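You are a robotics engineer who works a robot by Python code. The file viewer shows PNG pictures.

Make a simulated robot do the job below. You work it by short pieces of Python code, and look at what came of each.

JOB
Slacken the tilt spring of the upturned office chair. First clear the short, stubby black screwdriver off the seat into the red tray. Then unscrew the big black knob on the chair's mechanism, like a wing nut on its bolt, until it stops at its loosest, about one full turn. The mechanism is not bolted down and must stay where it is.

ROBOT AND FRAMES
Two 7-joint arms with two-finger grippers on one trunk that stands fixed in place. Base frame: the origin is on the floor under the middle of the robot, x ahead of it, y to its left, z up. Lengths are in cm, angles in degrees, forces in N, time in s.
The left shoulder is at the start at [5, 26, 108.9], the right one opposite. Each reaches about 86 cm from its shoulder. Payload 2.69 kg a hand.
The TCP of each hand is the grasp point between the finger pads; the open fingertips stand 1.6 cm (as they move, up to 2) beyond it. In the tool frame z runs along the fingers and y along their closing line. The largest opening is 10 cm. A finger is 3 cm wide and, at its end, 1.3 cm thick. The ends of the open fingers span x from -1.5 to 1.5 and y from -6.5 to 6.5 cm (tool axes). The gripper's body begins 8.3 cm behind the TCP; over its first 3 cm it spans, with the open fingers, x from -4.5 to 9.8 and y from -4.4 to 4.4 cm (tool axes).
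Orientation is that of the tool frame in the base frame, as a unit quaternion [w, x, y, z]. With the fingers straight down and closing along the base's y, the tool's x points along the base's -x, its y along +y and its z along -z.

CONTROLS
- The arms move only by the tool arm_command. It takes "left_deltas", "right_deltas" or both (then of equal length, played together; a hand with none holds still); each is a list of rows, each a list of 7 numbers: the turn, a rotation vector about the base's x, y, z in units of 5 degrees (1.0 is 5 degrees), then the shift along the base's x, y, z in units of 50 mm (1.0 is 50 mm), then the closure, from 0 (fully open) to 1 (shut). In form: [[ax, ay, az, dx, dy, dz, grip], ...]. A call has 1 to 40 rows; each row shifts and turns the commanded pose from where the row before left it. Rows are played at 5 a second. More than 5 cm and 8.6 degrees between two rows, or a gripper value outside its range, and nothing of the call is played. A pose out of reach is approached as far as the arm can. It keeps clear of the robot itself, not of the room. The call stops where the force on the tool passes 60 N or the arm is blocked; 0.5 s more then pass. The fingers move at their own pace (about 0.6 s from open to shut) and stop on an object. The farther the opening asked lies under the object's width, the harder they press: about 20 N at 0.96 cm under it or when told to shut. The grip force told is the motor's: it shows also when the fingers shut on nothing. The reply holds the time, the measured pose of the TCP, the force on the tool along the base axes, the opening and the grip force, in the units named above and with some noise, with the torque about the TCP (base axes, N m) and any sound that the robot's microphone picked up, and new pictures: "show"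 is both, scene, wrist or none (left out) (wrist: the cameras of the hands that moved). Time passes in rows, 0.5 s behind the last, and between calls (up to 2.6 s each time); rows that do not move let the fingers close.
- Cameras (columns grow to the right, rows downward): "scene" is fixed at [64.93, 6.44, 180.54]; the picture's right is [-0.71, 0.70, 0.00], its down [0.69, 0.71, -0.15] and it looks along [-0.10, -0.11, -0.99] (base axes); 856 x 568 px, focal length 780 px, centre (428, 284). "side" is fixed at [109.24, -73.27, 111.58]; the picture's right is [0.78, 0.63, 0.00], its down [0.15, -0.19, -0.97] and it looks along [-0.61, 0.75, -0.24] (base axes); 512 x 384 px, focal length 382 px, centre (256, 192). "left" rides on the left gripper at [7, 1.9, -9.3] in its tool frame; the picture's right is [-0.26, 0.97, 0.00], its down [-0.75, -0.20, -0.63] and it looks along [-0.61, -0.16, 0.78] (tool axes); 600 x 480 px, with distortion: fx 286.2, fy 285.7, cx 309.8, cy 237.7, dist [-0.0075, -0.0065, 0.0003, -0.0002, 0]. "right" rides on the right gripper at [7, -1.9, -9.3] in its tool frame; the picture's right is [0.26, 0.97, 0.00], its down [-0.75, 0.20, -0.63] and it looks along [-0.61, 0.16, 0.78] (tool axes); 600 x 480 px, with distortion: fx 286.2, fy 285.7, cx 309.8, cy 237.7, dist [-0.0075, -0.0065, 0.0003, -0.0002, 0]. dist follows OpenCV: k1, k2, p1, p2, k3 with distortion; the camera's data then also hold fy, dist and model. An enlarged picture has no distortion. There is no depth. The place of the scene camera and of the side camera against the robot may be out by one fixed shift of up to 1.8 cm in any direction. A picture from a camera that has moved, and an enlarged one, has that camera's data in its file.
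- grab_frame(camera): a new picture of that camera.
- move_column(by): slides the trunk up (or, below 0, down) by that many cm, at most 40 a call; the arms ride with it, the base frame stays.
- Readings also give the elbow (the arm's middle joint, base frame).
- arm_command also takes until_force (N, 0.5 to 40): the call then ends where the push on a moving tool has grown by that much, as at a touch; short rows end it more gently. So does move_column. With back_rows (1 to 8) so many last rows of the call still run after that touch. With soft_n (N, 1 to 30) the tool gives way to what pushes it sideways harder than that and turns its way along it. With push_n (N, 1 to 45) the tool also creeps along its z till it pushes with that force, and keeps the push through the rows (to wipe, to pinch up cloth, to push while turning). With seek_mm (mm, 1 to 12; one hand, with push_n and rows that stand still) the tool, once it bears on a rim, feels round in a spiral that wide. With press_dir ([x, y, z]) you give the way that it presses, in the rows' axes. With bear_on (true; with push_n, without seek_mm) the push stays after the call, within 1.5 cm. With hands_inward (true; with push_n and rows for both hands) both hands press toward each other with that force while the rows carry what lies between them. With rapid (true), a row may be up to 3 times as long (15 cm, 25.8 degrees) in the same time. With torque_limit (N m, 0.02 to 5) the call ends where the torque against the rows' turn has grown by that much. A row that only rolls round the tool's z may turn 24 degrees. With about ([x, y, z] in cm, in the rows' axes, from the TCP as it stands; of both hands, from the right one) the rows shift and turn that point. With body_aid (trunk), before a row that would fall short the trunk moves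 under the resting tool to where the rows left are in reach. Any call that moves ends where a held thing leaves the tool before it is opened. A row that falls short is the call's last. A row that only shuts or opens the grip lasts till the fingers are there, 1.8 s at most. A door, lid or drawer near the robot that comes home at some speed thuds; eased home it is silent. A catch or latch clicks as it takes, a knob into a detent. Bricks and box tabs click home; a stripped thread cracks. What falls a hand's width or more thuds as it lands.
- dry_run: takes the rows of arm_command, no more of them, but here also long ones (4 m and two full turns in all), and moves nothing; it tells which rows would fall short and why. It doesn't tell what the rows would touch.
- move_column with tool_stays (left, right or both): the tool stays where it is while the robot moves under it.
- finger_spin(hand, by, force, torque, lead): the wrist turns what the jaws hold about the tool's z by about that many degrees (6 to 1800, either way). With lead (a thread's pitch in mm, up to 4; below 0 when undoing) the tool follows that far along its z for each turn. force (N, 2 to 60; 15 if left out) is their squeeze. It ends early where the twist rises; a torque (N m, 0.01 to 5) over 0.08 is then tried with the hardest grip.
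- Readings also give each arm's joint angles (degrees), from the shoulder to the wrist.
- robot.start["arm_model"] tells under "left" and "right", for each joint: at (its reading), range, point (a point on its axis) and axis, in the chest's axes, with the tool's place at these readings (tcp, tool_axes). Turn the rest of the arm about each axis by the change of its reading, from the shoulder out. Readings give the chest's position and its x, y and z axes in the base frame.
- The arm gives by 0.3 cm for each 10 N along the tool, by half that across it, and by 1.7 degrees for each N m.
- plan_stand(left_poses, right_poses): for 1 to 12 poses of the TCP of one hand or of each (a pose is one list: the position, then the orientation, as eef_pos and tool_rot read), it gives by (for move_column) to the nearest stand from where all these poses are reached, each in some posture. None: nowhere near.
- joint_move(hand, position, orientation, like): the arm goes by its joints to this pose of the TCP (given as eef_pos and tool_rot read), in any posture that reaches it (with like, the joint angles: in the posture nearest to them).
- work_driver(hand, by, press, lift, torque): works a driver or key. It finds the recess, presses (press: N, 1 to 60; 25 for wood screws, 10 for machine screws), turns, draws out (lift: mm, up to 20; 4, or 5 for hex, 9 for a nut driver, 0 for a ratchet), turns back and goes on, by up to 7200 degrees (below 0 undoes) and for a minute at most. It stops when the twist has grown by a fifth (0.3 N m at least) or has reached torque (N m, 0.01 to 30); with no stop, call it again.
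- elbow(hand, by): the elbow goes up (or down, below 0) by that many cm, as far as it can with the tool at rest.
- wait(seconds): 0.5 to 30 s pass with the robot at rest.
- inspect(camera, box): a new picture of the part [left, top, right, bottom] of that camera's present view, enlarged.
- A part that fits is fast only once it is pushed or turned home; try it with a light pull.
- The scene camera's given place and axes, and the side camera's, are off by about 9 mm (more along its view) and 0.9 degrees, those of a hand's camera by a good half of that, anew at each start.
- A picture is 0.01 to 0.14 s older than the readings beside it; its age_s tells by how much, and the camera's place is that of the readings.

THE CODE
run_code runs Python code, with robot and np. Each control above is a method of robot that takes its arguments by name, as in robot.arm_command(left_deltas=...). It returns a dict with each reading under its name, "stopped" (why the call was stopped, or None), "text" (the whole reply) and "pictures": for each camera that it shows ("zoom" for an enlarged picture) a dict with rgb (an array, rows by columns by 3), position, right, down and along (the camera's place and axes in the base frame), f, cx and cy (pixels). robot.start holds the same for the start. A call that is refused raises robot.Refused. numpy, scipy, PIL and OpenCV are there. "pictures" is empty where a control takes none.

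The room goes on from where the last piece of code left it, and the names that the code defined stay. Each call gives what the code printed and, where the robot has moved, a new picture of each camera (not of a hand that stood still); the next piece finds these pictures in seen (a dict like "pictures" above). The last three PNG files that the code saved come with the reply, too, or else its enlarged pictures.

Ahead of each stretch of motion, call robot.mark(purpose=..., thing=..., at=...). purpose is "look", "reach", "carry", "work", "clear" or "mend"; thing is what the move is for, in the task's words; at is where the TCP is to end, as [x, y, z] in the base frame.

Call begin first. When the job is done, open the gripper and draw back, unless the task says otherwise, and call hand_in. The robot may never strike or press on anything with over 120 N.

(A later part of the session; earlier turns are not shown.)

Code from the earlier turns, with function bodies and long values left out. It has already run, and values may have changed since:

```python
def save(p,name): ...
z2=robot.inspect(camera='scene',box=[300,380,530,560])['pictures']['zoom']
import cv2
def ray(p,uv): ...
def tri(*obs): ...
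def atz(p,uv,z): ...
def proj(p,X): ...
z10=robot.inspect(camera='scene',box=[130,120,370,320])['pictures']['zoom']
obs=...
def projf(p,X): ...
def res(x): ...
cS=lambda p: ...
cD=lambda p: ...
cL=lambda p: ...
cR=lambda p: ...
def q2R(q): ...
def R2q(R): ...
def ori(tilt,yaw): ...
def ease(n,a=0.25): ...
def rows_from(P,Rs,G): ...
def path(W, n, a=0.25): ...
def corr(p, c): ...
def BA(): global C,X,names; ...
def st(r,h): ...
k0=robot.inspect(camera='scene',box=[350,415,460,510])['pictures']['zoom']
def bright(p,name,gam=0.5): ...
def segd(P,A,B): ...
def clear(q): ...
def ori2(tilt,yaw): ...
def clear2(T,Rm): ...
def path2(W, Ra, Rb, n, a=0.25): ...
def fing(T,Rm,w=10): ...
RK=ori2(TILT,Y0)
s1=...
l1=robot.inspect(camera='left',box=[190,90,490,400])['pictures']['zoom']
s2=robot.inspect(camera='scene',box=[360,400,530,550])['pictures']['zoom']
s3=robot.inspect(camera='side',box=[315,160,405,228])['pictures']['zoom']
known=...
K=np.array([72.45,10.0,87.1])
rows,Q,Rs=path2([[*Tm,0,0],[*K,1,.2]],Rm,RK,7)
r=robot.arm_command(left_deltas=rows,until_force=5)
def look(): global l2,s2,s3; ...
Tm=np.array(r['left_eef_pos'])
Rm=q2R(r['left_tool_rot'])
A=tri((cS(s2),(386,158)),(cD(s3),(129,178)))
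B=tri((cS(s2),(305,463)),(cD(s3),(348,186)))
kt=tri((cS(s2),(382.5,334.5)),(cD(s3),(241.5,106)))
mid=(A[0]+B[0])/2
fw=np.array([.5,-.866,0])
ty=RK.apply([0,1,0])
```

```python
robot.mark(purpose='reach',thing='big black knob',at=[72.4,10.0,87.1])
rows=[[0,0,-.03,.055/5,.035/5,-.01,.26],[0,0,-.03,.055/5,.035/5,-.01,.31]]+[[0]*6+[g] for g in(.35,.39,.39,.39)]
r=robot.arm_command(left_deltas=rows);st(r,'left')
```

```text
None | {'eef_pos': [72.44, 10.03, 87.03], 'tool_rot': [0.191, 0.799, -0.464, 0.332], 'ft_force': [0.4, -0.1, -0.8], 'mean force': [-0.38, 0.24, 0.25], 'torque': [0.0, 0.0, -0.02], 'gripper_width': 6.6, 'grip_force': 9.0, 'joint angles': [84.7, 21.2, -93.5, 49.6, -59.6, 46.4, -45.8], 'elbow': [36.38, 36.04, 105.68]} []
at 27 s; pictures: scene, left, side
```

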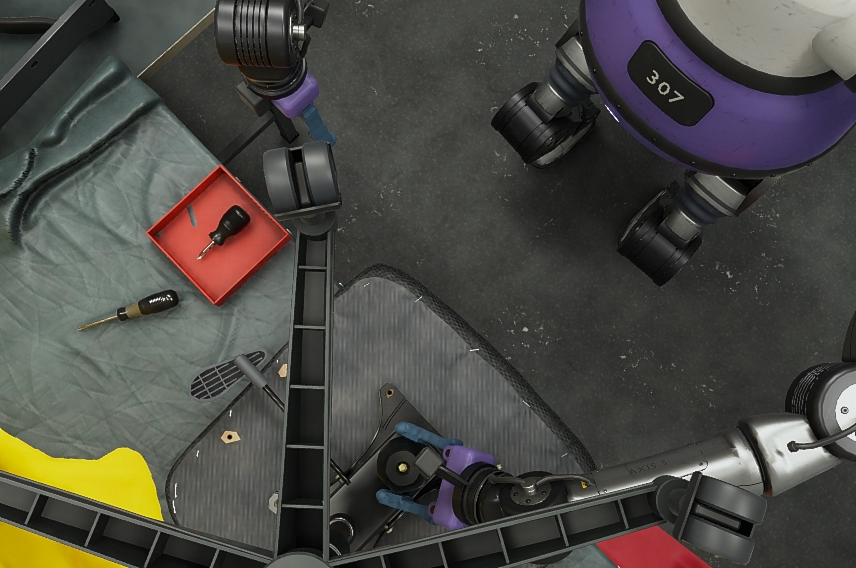

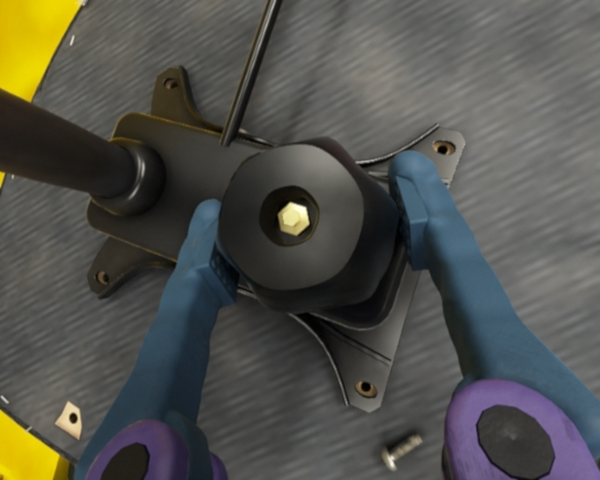

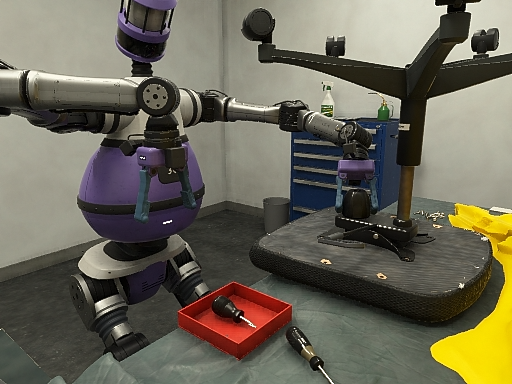

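```python
def turn(deg,n,g,a=.2,dz=0):
    e=np.diff(ease(n,a));return [[0,0,float(x*deg/5),0,0,float(x*dz/5),g] for x in e]
def yaw(r):
    z=q2R(r['left_tool_rot']).apply([0,0,1]);return round(float(np.degrees(np.arctan2(z[1],z[0]))),1)
def gray(p): return cv2.cvtColor(np.array(p['rgb'],np.uint8),cv2.COLOR_RGB2GRAY).astype(np.float32)
def shift(p0,p1,u,v,h=18,m=40):
    a=gray(p0)[v-h:v+h,u-h:u+h];v0=max(v-h-m,0);u0=max(u-h-m,0);b=gray(p1)[v0:v+h+m,u0:u+h+m]
    c=cv2.matchTemplate(b,a,cv2.TM_CCOEFF_NORMED);_,mx,_,l=cv2.minMaxLoc(c);return (l[0]+u0+h-u,l[1]+v0+h-v,round(mx,2))
def mech():
    a=robot.inspect(camera='scene',box=[300,380,530,560])['pictures']['zoom'];b=robot.inspect(camera='scene',box=[130,120,370,320])['pictures']['zoom']
    print('shift px (25/cm): holeR',shift(z2,a,348,40),'holeL',shift(z2,a,608,307),'caster (37/cm)',shift(z10,b,585,240,30))
G=.45
robot.mark(purpose='work',thing='unscrew the big black knob',at=[72.4,10.0,87.1])
r=robot.arm_command(left_deltas=[[0]*6+[G]]+turn(40,12,G),torque_limit=0.8);st(r,'left');print(yaw(r));mech();look()
```

```text
None | {'eef_pos': [72.43, 10.03, 87.04], 'tool_rot': [0.068, 0.909, -0.166, 0.376], 'ft_force': [-1.2, -0.6, -0.2], 'torque': [-0.06, -0.01, -0.23], 'gripper_width': 6.6, 'grip_force': 18.4, 'joint angles': [100.7, 18.1, -123.2, 70.4, -105.4, 29.0, 50.5], 'elbow': [36.7, 34.79, 113.71]} []
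-20.6
shift px (25/cm): holeR (0, 0, 0.99) holeL (4, -40, 0.27) caster (37/cm) (0, 0, 0.95)
at 30 s; pictures: scene, left, side, l2.png, s2.png, s3.png
```

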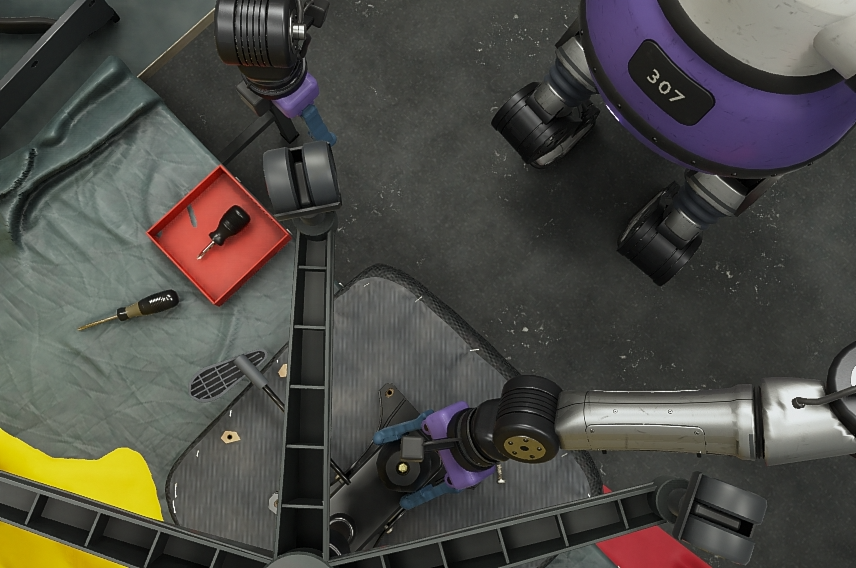

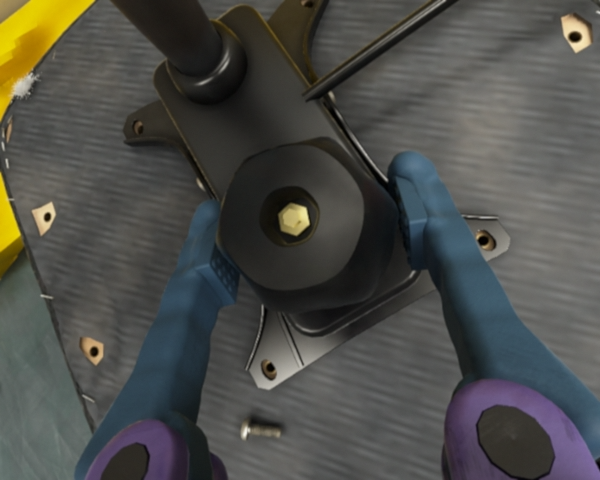

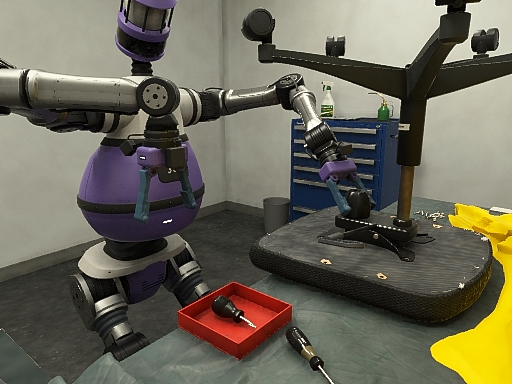

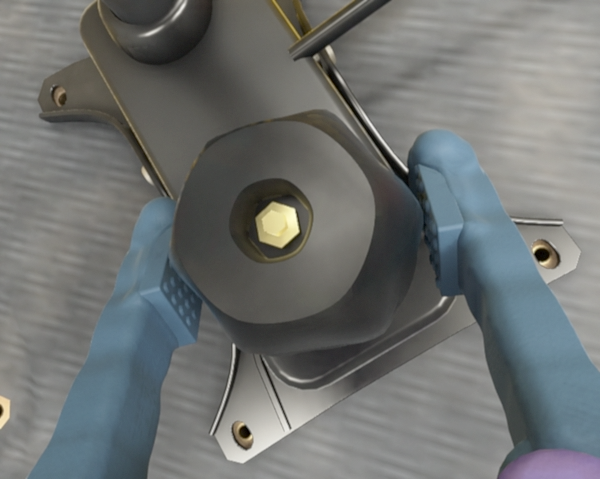

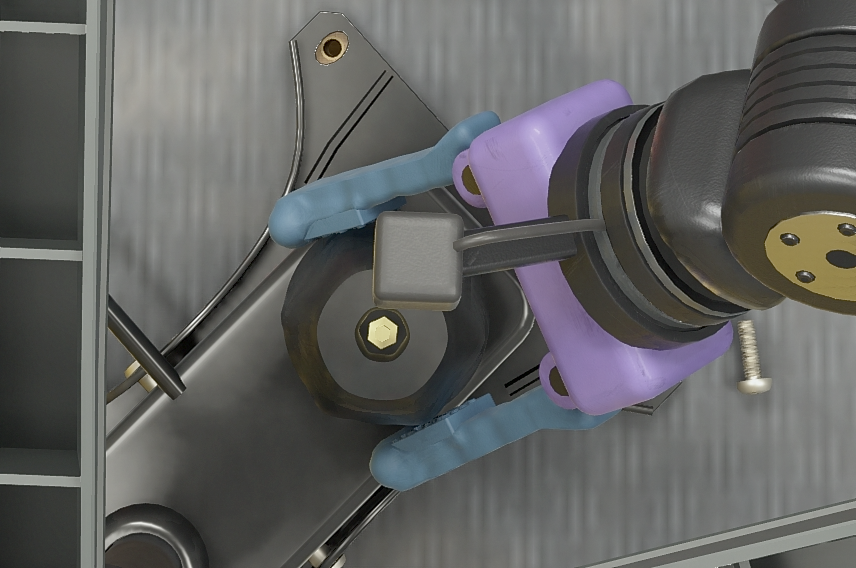

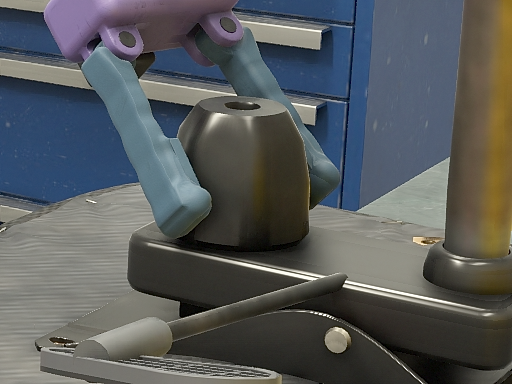

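```python
rows=turn(60,16,G,dz=.03)
d=robot.dry_run(left_deltas=rows+turn(-100,17,.2));print(d['text'])
if 'every row is in reach' in d:
    r=robot.arm_command(left_deltas=rows,torque_limit=0.5);st(r,'left');print(yaw(r));mech();look()
```

```text
every row is in reach
None | {'eef_pos': [72.42, 10.02, 87.05], 'tool_rot': [-0.131, 0.869, 0.314, 0.359], 'ft_force': [-1.4, -0.9, -1.2], 'torque': [-0.02, -0.11, -0.19], 'gripper_width': 6.6, 'grip_force': 18.5, 'joint angles': [94.0, -6.6, -120.9, 41.9, -110.1, 73.1, 97.5], 'elbow': [37.76, 20.44, 110.01]} []
39.9
shift px (25/cm): holeR (15, -8, 0.32) holeL (0, 0, 0.93) caster (37/cm) (0, 0, 0.95)
at 33 s; pictures: scene, left, side, l2.png, s2.png, s3.png
```

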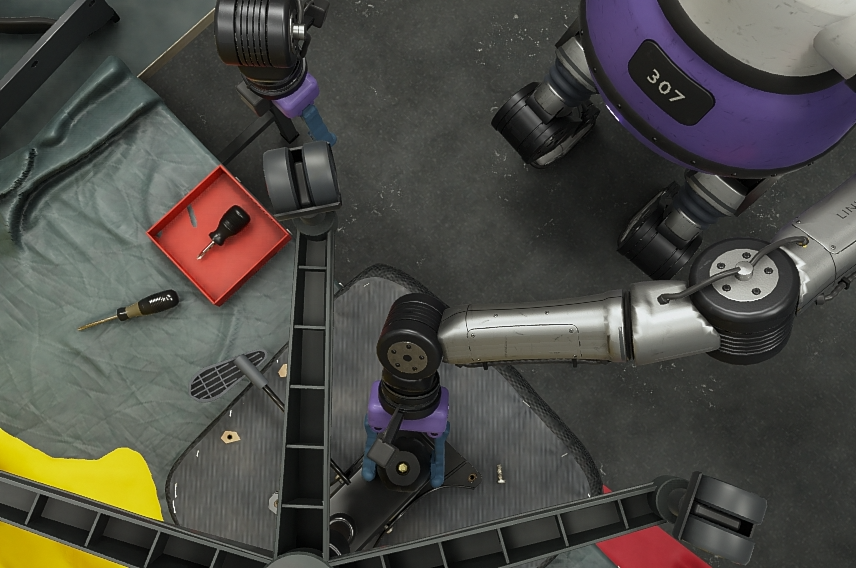

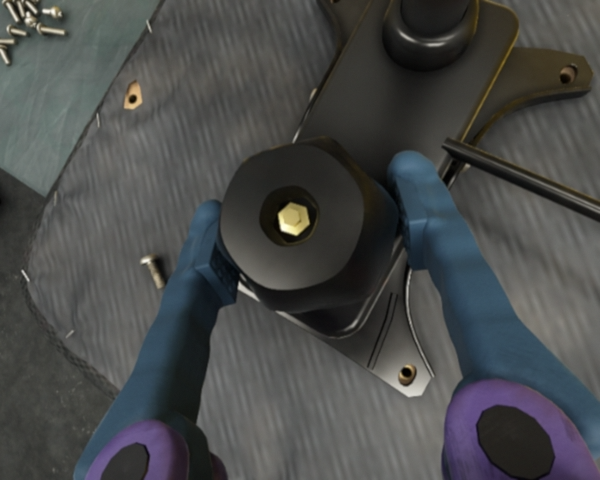

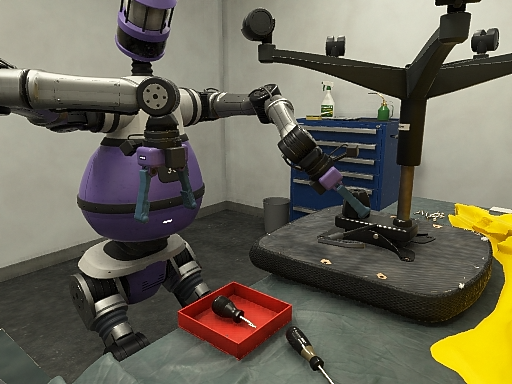

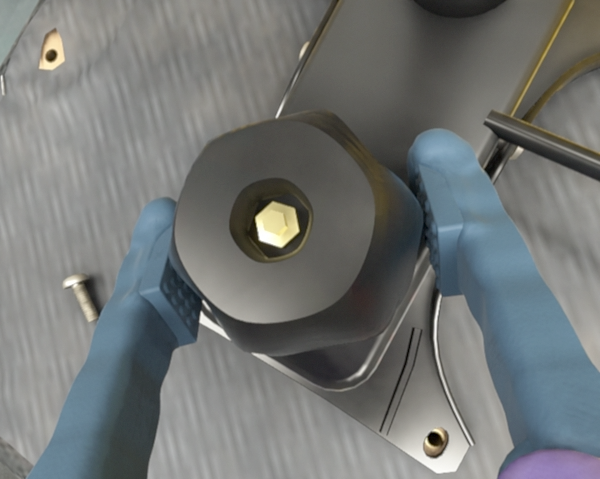

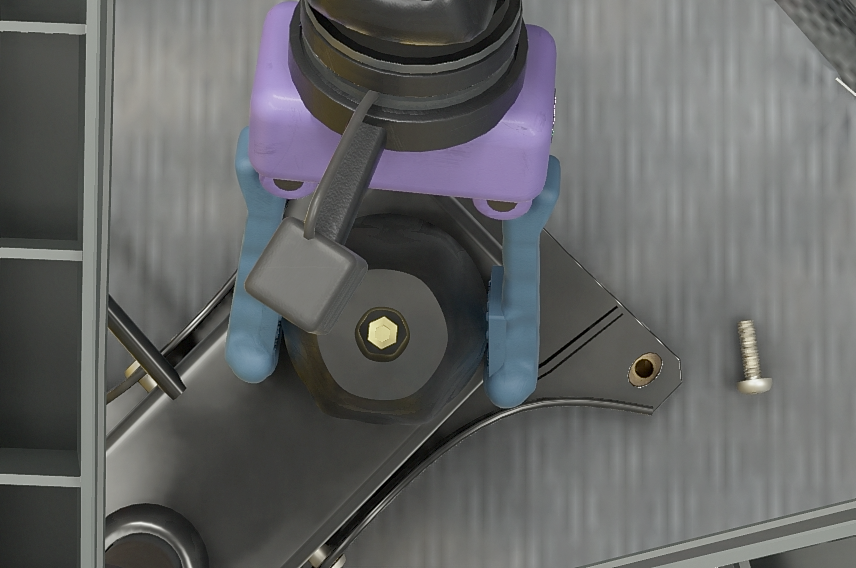

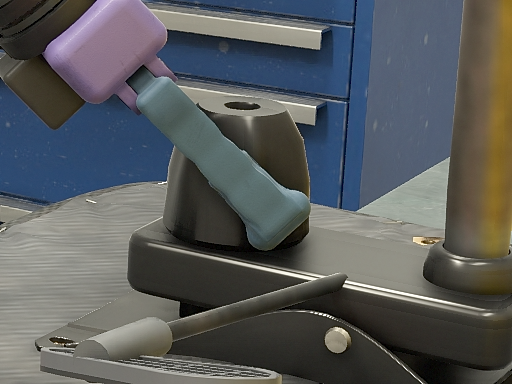

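```python
def regrip(back=100):
    rows=[[0]*6+[.18]]+turn(-back,18,.18)
    r=robot.arm_command(left_deltas=rows+[[0]*6+[g] for g in(.28,.36,.46)]);st(r,'left');print('yaw',yaw(r));return r
G=.46
robot.mark(purpose='work',thing='unscrew the big black knob',at=[72.4,10.0,87.1])
r=regrip()
la=robot.inspect(camera='left',box=[130,60,490,400])['pictures']['zoom']
if not r['stopped'] and np.linalg.norm(r['left_ft_force'])<8:
    r=robot.arm_command(left_deltas=turn(100,24,G,.15,dz=.03),torque_limit=0.7);st(r,'left');print(yaw(r))
mech();look();bright(la,'la.png',.7);bright(l2,'l2.png',.7)
```

```text
None | {'eef_pos': [72.45, 10.04, 87.03], 'tool_rot': [0.189, 0.799, -0.464, 0.332], 'ft_force': [-0.6, 0.1, 0.2], 'mean force': [0.26, 0.52, -0.09], 'torque': [0.0, -0.04, 0.11], 'gripper_width': 6.54, 'grip_force': 18.1, 'joint angles': [83.9, 21.2, -91.9, 49.7, -61.7, 46.7, -45.2], 'elbow': [36.17, 36.12, 105.75]} []
yaw -59.8
None | {'eef_pos': [72.42, 10.03, 87.04], 'tool_rot': [-0.127, 0.869, 0.315, 0.36], 'ft_force': [-3.8, -0.8, -0.7], 'torque': [-0.29, -0.18, -0.19], 'gripper_width': 6.54, 'grip_force': 17.3, 'joint angles': [94.3, -6.3, -121.3, 42.5, -109.8, 72.7, 97.9], 'elbow': [37.73, 20.61, 110.59]} []
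39.4
shift px (25/cm): holeR (16, -8, 0.31) holeL (0, 0, 0.93) caster (37/cm) (0, 0, 0.95)
at 44 s; pictures: scene, side, s3.png, la.png, l2.png
```

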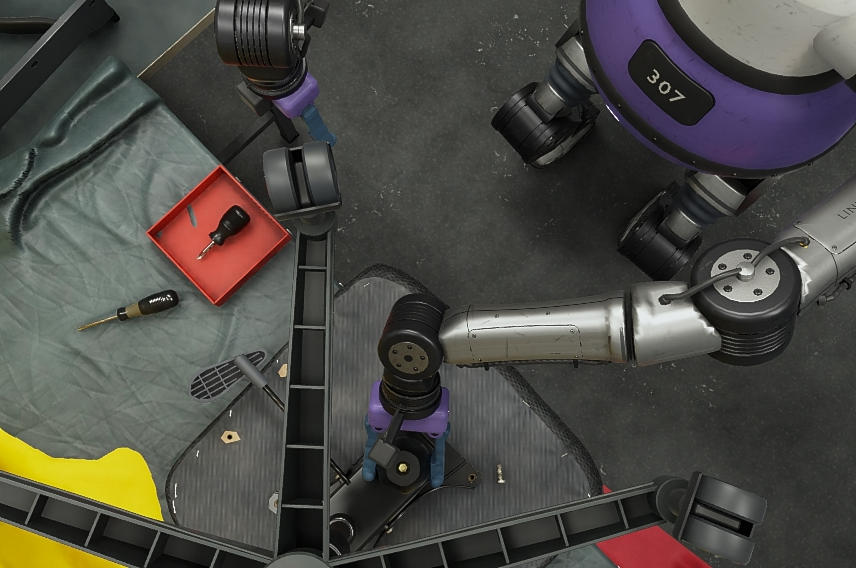

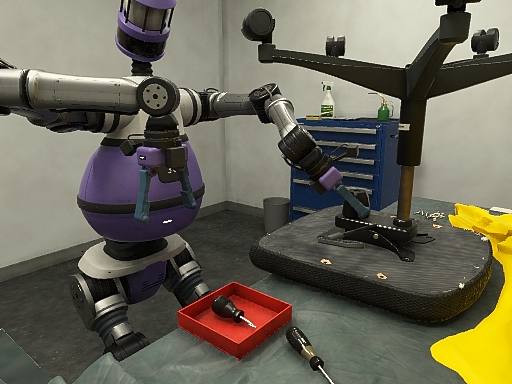

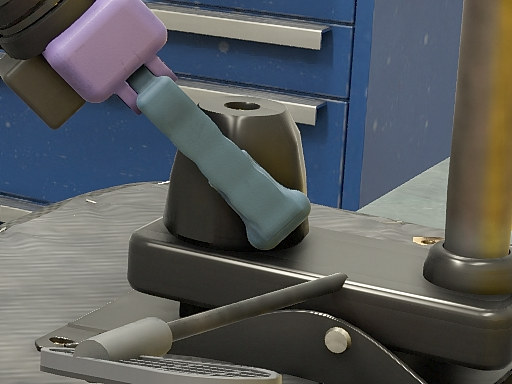

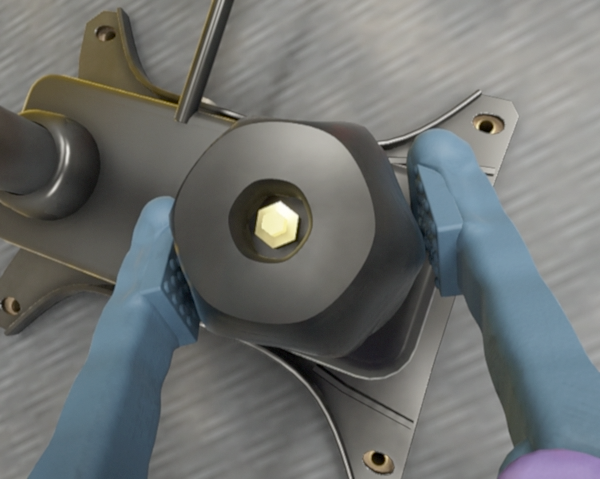

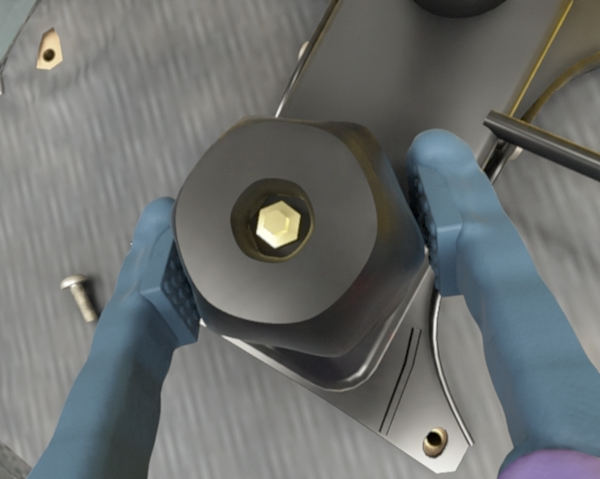

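```python
r=regrip()
la=robot.inspect(camera='left',box=[130,60,490,400])['pictures']['zoom']
if not r['stopped'] and np.linalg.norm(r['left_ft_force'])<8:
    r=robot.arm_command(left_deltas=turn(100,26,G,.15),torque_limit=0.6);st(r,'left');print(yaw(r))
mech();look();bright(la,'la.png',.7);bright(l2,'l2.png',.7)
```

```text
None | {'eef_pos': [72.45, 10.01, 87.24], 'tool_rot': [0.188, 0.8, -0.463, 0.333], 'ft_force': [-2.0, -0.3, -0.5], 'mean force': [-1.08, -0.51, -0.09], 'torque': [-0.02, -0.02, -0.06], 'gripper_width': 6.54, 'grip_force': 18.1, 'joint angles': [84.0, 21.2, -92.0, 49.8, -61.8, 46.8, -44.9], 'elbow': [36.24, 36.21, 105.52]} []
yaw -59.5
None | {'eef_pos': [72.45, 10.0, 87.27], 'tool_rot': [-0.132, 0.87, 0.311, 0.359], 'ft_force': [2.8, -1.5, 2.0], 'torque': [0.09, -0.01, -0.15], 'gripper_width': 6.5, 'grip_force': 17.6, 'joint angles': [93.9, -6.5, -120.3, 41.9, -110.7, 73.5, 97.0], 'elbow': [37.67, 20.48, 109.86]} []
39.9
shift px (25/cm): holeR (5, -14, 0.31) holeL (0, 0, 0.93) caster (37/cm) (0, 0, 0.95)
at 56 s; pictures: scene, side, s3.png, la.png, l2.png
```

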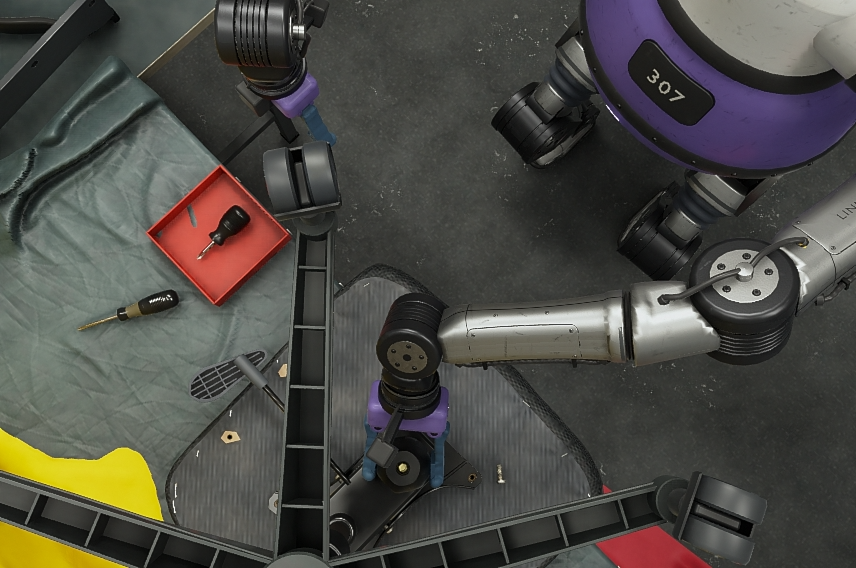

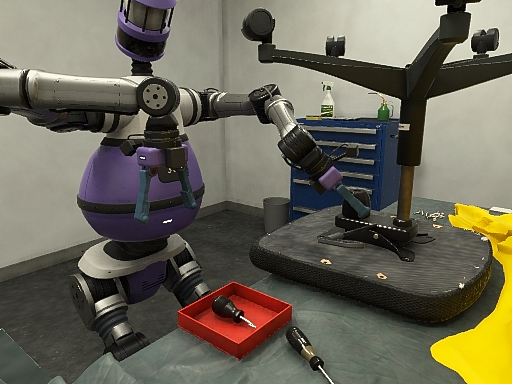

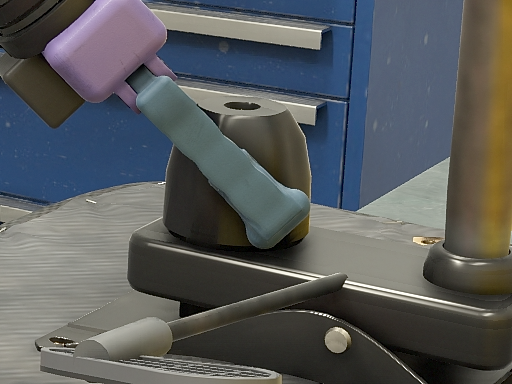

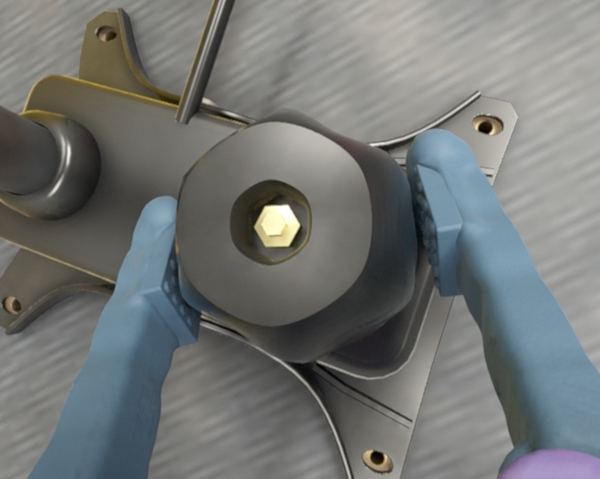

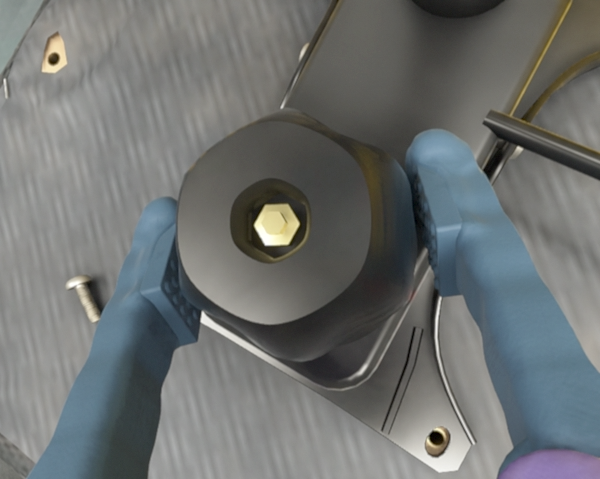

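```python
r=regrip()
la=robot.inspect(camera='left',box=[130,60,490,400])['pictures']['zoom']
if not r['stopped'] and np.linalg.norm(r['left_ft_force'])<8:
    steps=[1,2]+[2.8]*8+[2.4]*3+[1.9]*27
    r=robot.arm_command(left_deltas=[[0,0,s/5,0,0,0,G] for s in steps],torque_limit=0.5);st(r,'left');print(sum(steps),yaw(r));print(r['text'])
mech();look();bright(la,'la.png',.7);bright(l2,'l2.png',.7)
```

```text
None | {'eef_pos': [72.31, 9.98, 87.07], 'tool_rot': [0.192, 0.799, -0.463, 0.332], 'ft_force': [-0.2, -0.1, -0.5], 'mean force': [-0.25, -0.3, -0.14], 'torque': [-0.02, 0.02, -0.03], 'gripper_width': 6.59, 'grip_force': 19.4, 'joint angles': [83.6, 21.2, -91.4, 49.6, -61.8, 46.9, -45.2], 'elbow': [36.17, 35.95, 105.24]} []
yaw -60.1
stopped in row 30 (left hand): the torque grew by the amount asked; the commanded pose is now the measured one | {'eef_pos': [72.3, 9.97, 87.1], 'tool_rot': [-0.006, 0.924, 0.012, 0.382], 'ft_force': [-0.9, 0.1, -0.1], 'torque': [-0.01, -0.02, 0.03], 'gripper_width': 6.59, 'grip_force': 19.7, 'joint angles': [99.7, 12.0, -121.2, 68.9, -118.4, 47.2, 79.8], 'elbow': [36.94, 31.11, 113.25]} []
83.89999999999999 1.6
t: 67.7
left_eef_pos: [72.3, 9.97, 87.1]
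left_tool_rot: [-0.006, 0.924, 0.012, 0.382]
left_ft_force: [-0.9, 0.1, -0.1]
left_torque: [-0.01, -0.02, 0.03]
left_gripper_width: 6.59
left_grip_force: 19.7
left_joint angles: [99.7, 12.0, -121.2, 68.9, -118.4, 47.2, 79.8]
left_elbow: [36.94, 31.11, 113.25]
right_eef_pos: [52.1, -30.07, 91.84]
right_tool_rot: [0.002, 0.001, 1.0, -0.001]
right_ft_force: [0.4, -0.4, -0.2]
right_torque: [0.03, -0.01, -0.01]
right_gripper_width: 9.84
right_grip_force: 0.0
right_joint angles: [104.5, 50.2, -104.2, 94.1, -81.2, 86.3, -137.4]
right_elbow: [26.92, -50.22, 113.95]
left joints allow a turn about the tool's z of: [260.0, -130.0]
trunk travel left (down, up): [-14.7, 17.5]
chest position: [0.08, 0.06, 108.86]
chest axes: [[1.0, 0.0, 0.0], [0.0, 1.0, 0.0], [0.0, 0.0, 1.0]]
stopped in row 30 (left hand): the torque grew by the amount asked; the commanded pose is now the measured one
shift px (25/cm): holeR (0, 0, 0.93) holeL (0, 0, 0.93) caster (37/cm) (0, 0, 0.94)
at 68 s; pictures: scene, left, side, s3.png, la.png, l2.png
```

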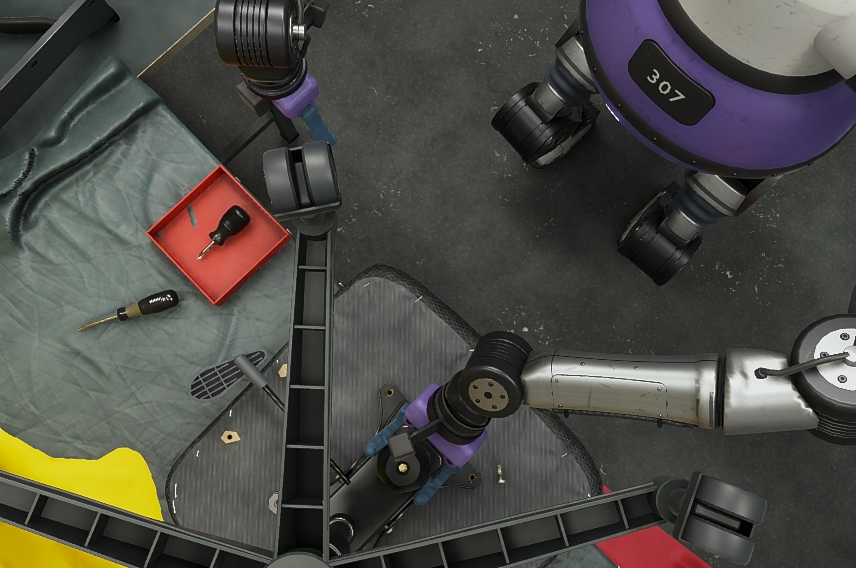

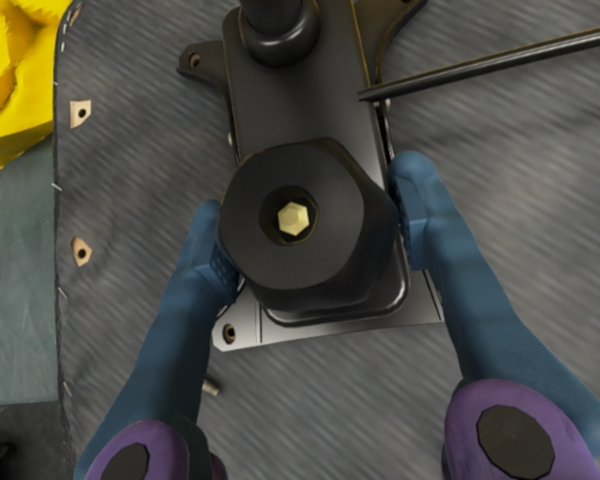

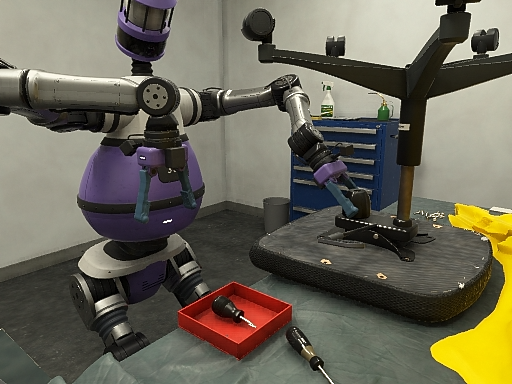

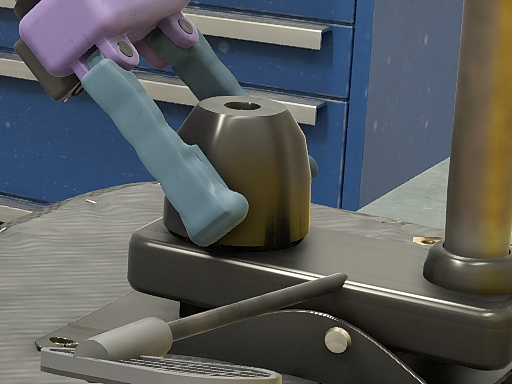

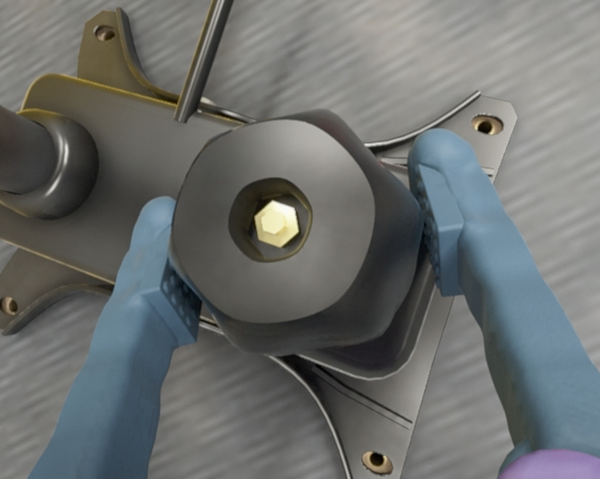

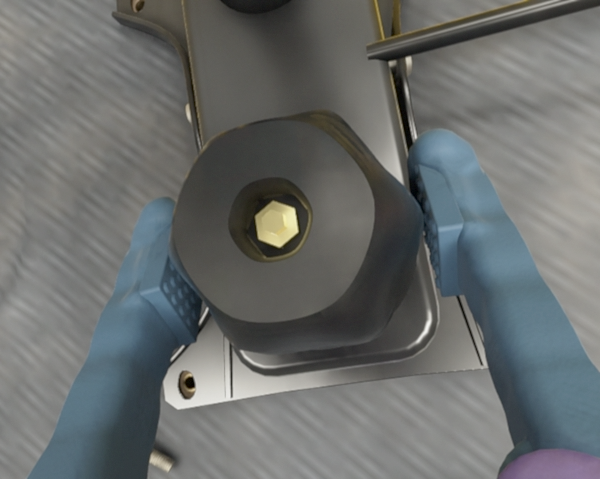

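```python
def hexang(p,u,v,h):
    a=np.array(p['rgb'],float)[v-h:v+h,u-h:u+h];m=((a[...,0]>120)&(a[...,0]-a[...,2]>12)|(a[...,0]>225)).astype(np.uint8)
    n,lab,stt,c=cv2.connectedComponentsWithStats(m);i=1+np.argmax(stt[1:,4]);yy,xx=np.nonzero(lab==i)
    Pp=np.array([ (lambda o,d:o+d*(89.2-o[2])/d[2])(*ray(p,(x+u-h,y+v-h))) for x,y in zip(xx,yy)])
    z=(Pp[:,0]-Pp[:,0].mean())+1j*(Pp[:,1]-Pp[:,1].mean());return round(float(np.degrees(np.angle((z**6).sum()))/6%60),1),len(xx)
print('hand cam: start',hexang(l1,236,117,26),'before stroke 4',hexang(la,277,224,32),'now',hexang(l2,277,224,32))
k2=robot.inspect(camera='scene',box=[350,415,460,510])['pictures']['zoom'];bright(k2,'k2.png')
print('scene: start',hexang(k0,416,315,34),'now',hexang(k2,416,315,34))
```

```text
hand cam: start (0.5, 818) before stroke 4 (59.0, 1447) now (59.8, 1407)
scene: start (0.2, 1676) now (59.7, 1678)
at 68 s; pictures: k2.png
```

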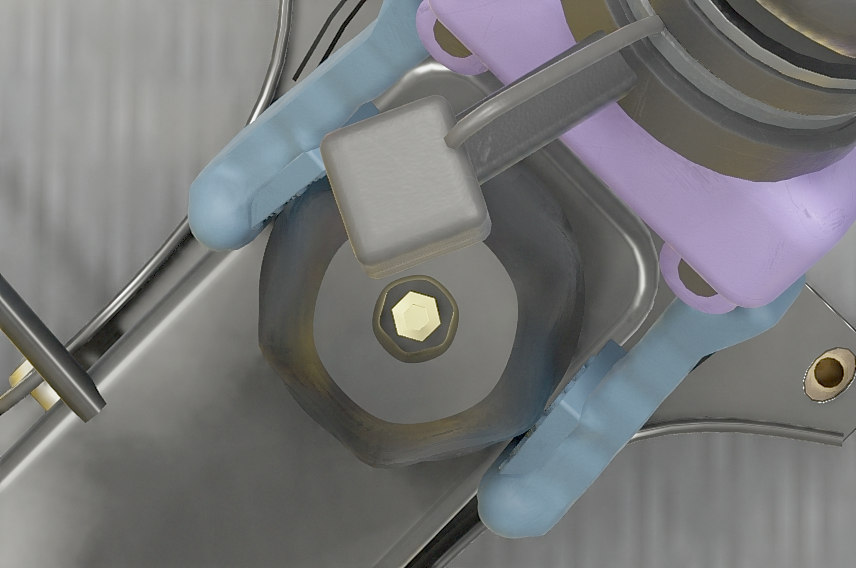

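```python
Rm=q2R(r['left_tool_rot'])
rows,Q,Rs=path2([[72.3,9.97,87.1,0,.1],[68.5,9.9,90.5,0,0],[61,10.5,93.5,0,0],[52,12,94.5,0,0]],Rm,Rm,13)
rows=[[0]*6+[.12]]+rows
print(min(clear2(q[:3],Rm) for q in Q))
d=robot.dry_run(left_deltas=rows);print(d['text'])
if 'every row is in reach' in d:
    robot.mark(purpose='clear',thing='big black knob',at=[52,12,94.5])
    r=robot.arm_command(left_deltas=rows);print(r['text'])
mech()
k3=robot.inspect(camera='scene',box=[350,415,460,510])['pictures']['zoom'];print('knob angle mod 60',hexang(k3,416,315,34))
save(robot.inspect(camera='scene',box=[300,380,530,560])['pictures']['zoom'],'e1.png')
save(robot.inspect(camera='scene',box=[130,120,370,320])['pictures']['zoom'],'e2.png')
```

```text
7.039587298485044
every row is in reach
t: 71.3
left_eef_pos: [52.16, 12.0, 94.44]
left_tool_rot: [-0.005, 0.924, 0.008, 0.383]
left_ft_force: [0.0, -0.1, -0.3]
left_torque: [0.01, -0.01, 0.01]
left_gripper_width: 9.82
left_grip_force: 0.2
left_joint angles: [117.9, 28.8, -120.1, 120.8, -124.9, 68.2, 104.0]
left_elbow: [31.62, 40.57, 121.98]
right_eef_pos: [52.1, -30.08, 91.84]
right_tool_rot: [0.002, 0.001, 1.0, 0.0]
right_ft_force: [-0.8, -1.3, -0.1]
right_torque: [-0.03, 0.0, -0.02]
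right_gripper_width: 9.84
right_grip_force: 0.0
right_joint angles: [104.5, 50.2, -104.2, 94.1, -81.2, 86.3, -137.4]
right_elbow: [26.92, -50.22, 113.95]
left joints allow a turn about the tool's z of: [290.0, -120.0]
trunk travel left (down, up): [-14.7, 17.5]
chest position: [0.07, 0.05, 108.86]
chest axes: [[1.0, 0.0, 0.0001], [0.0, 1.0, 0.0001], [-0.0001, -0.0001, 1.0]]
shift px (25/cm): holeR (0, 0, 0.98) holeL (0, 0, 0.99) caster (37/cm) (0, 0, 0.94)
knob angle mod 60 (59.5, 1679)
at 71 s; pictures: scene, left, side, e1.png, e2.png
```

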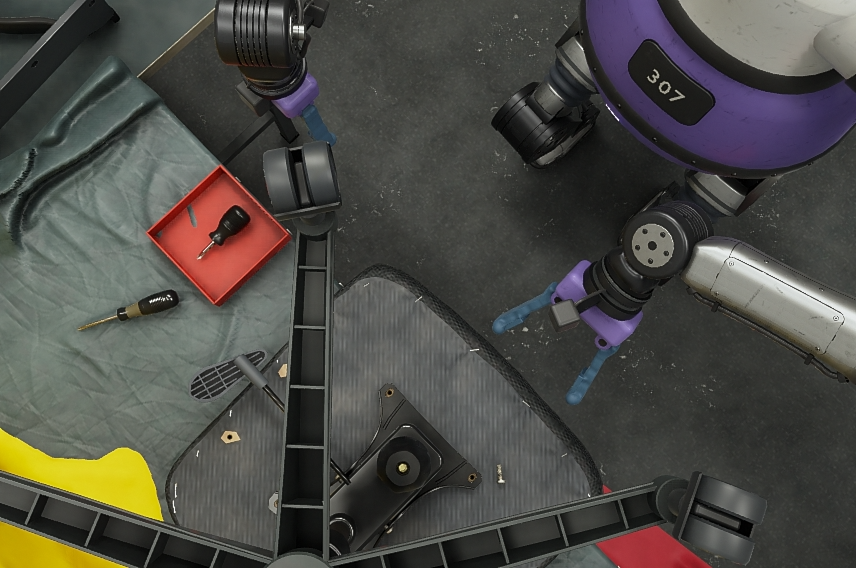

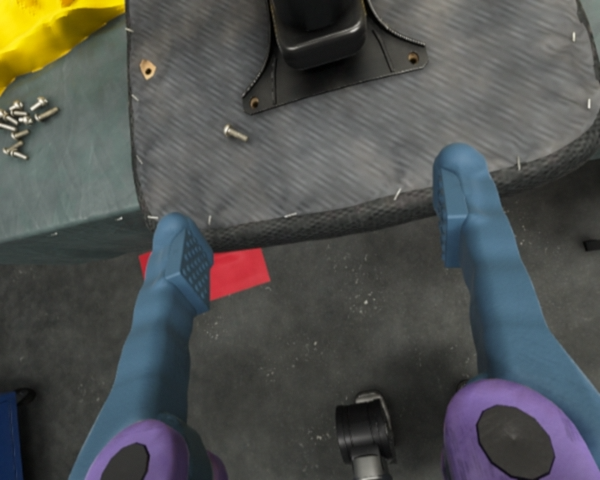

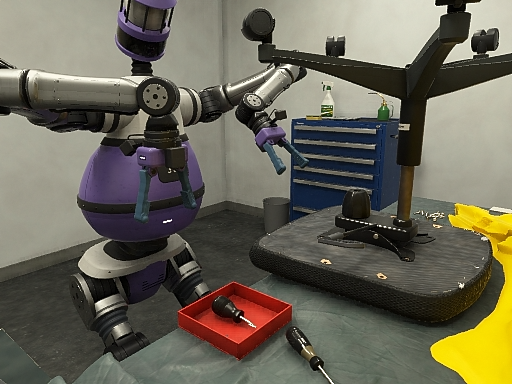

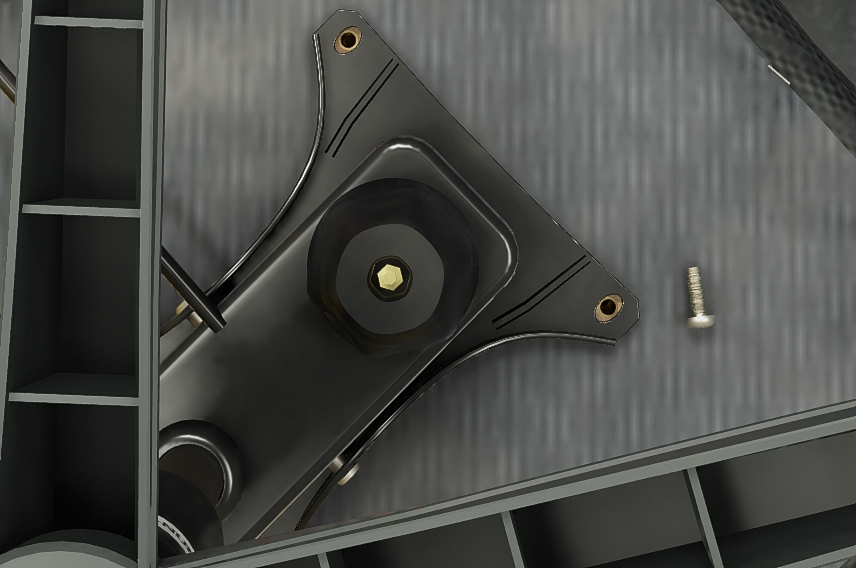

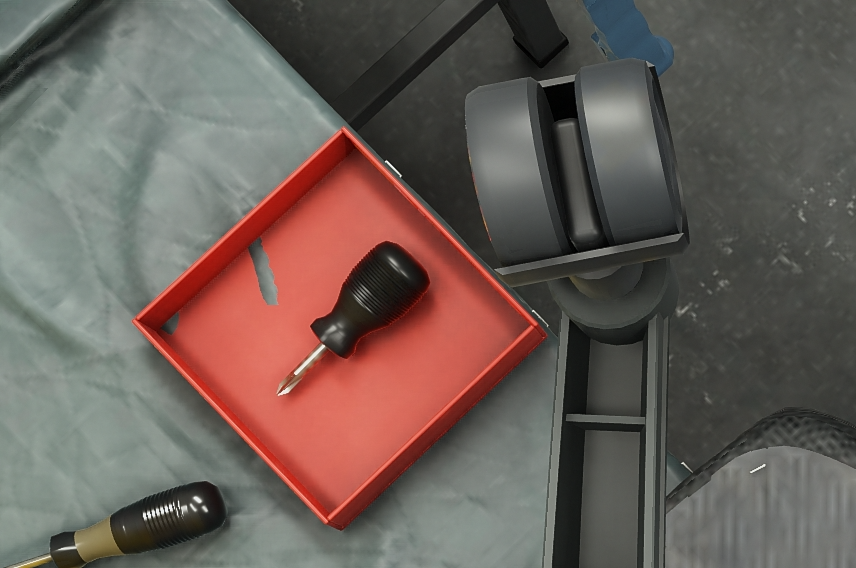

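Request:
hand_in()

```text
Handed in.
```

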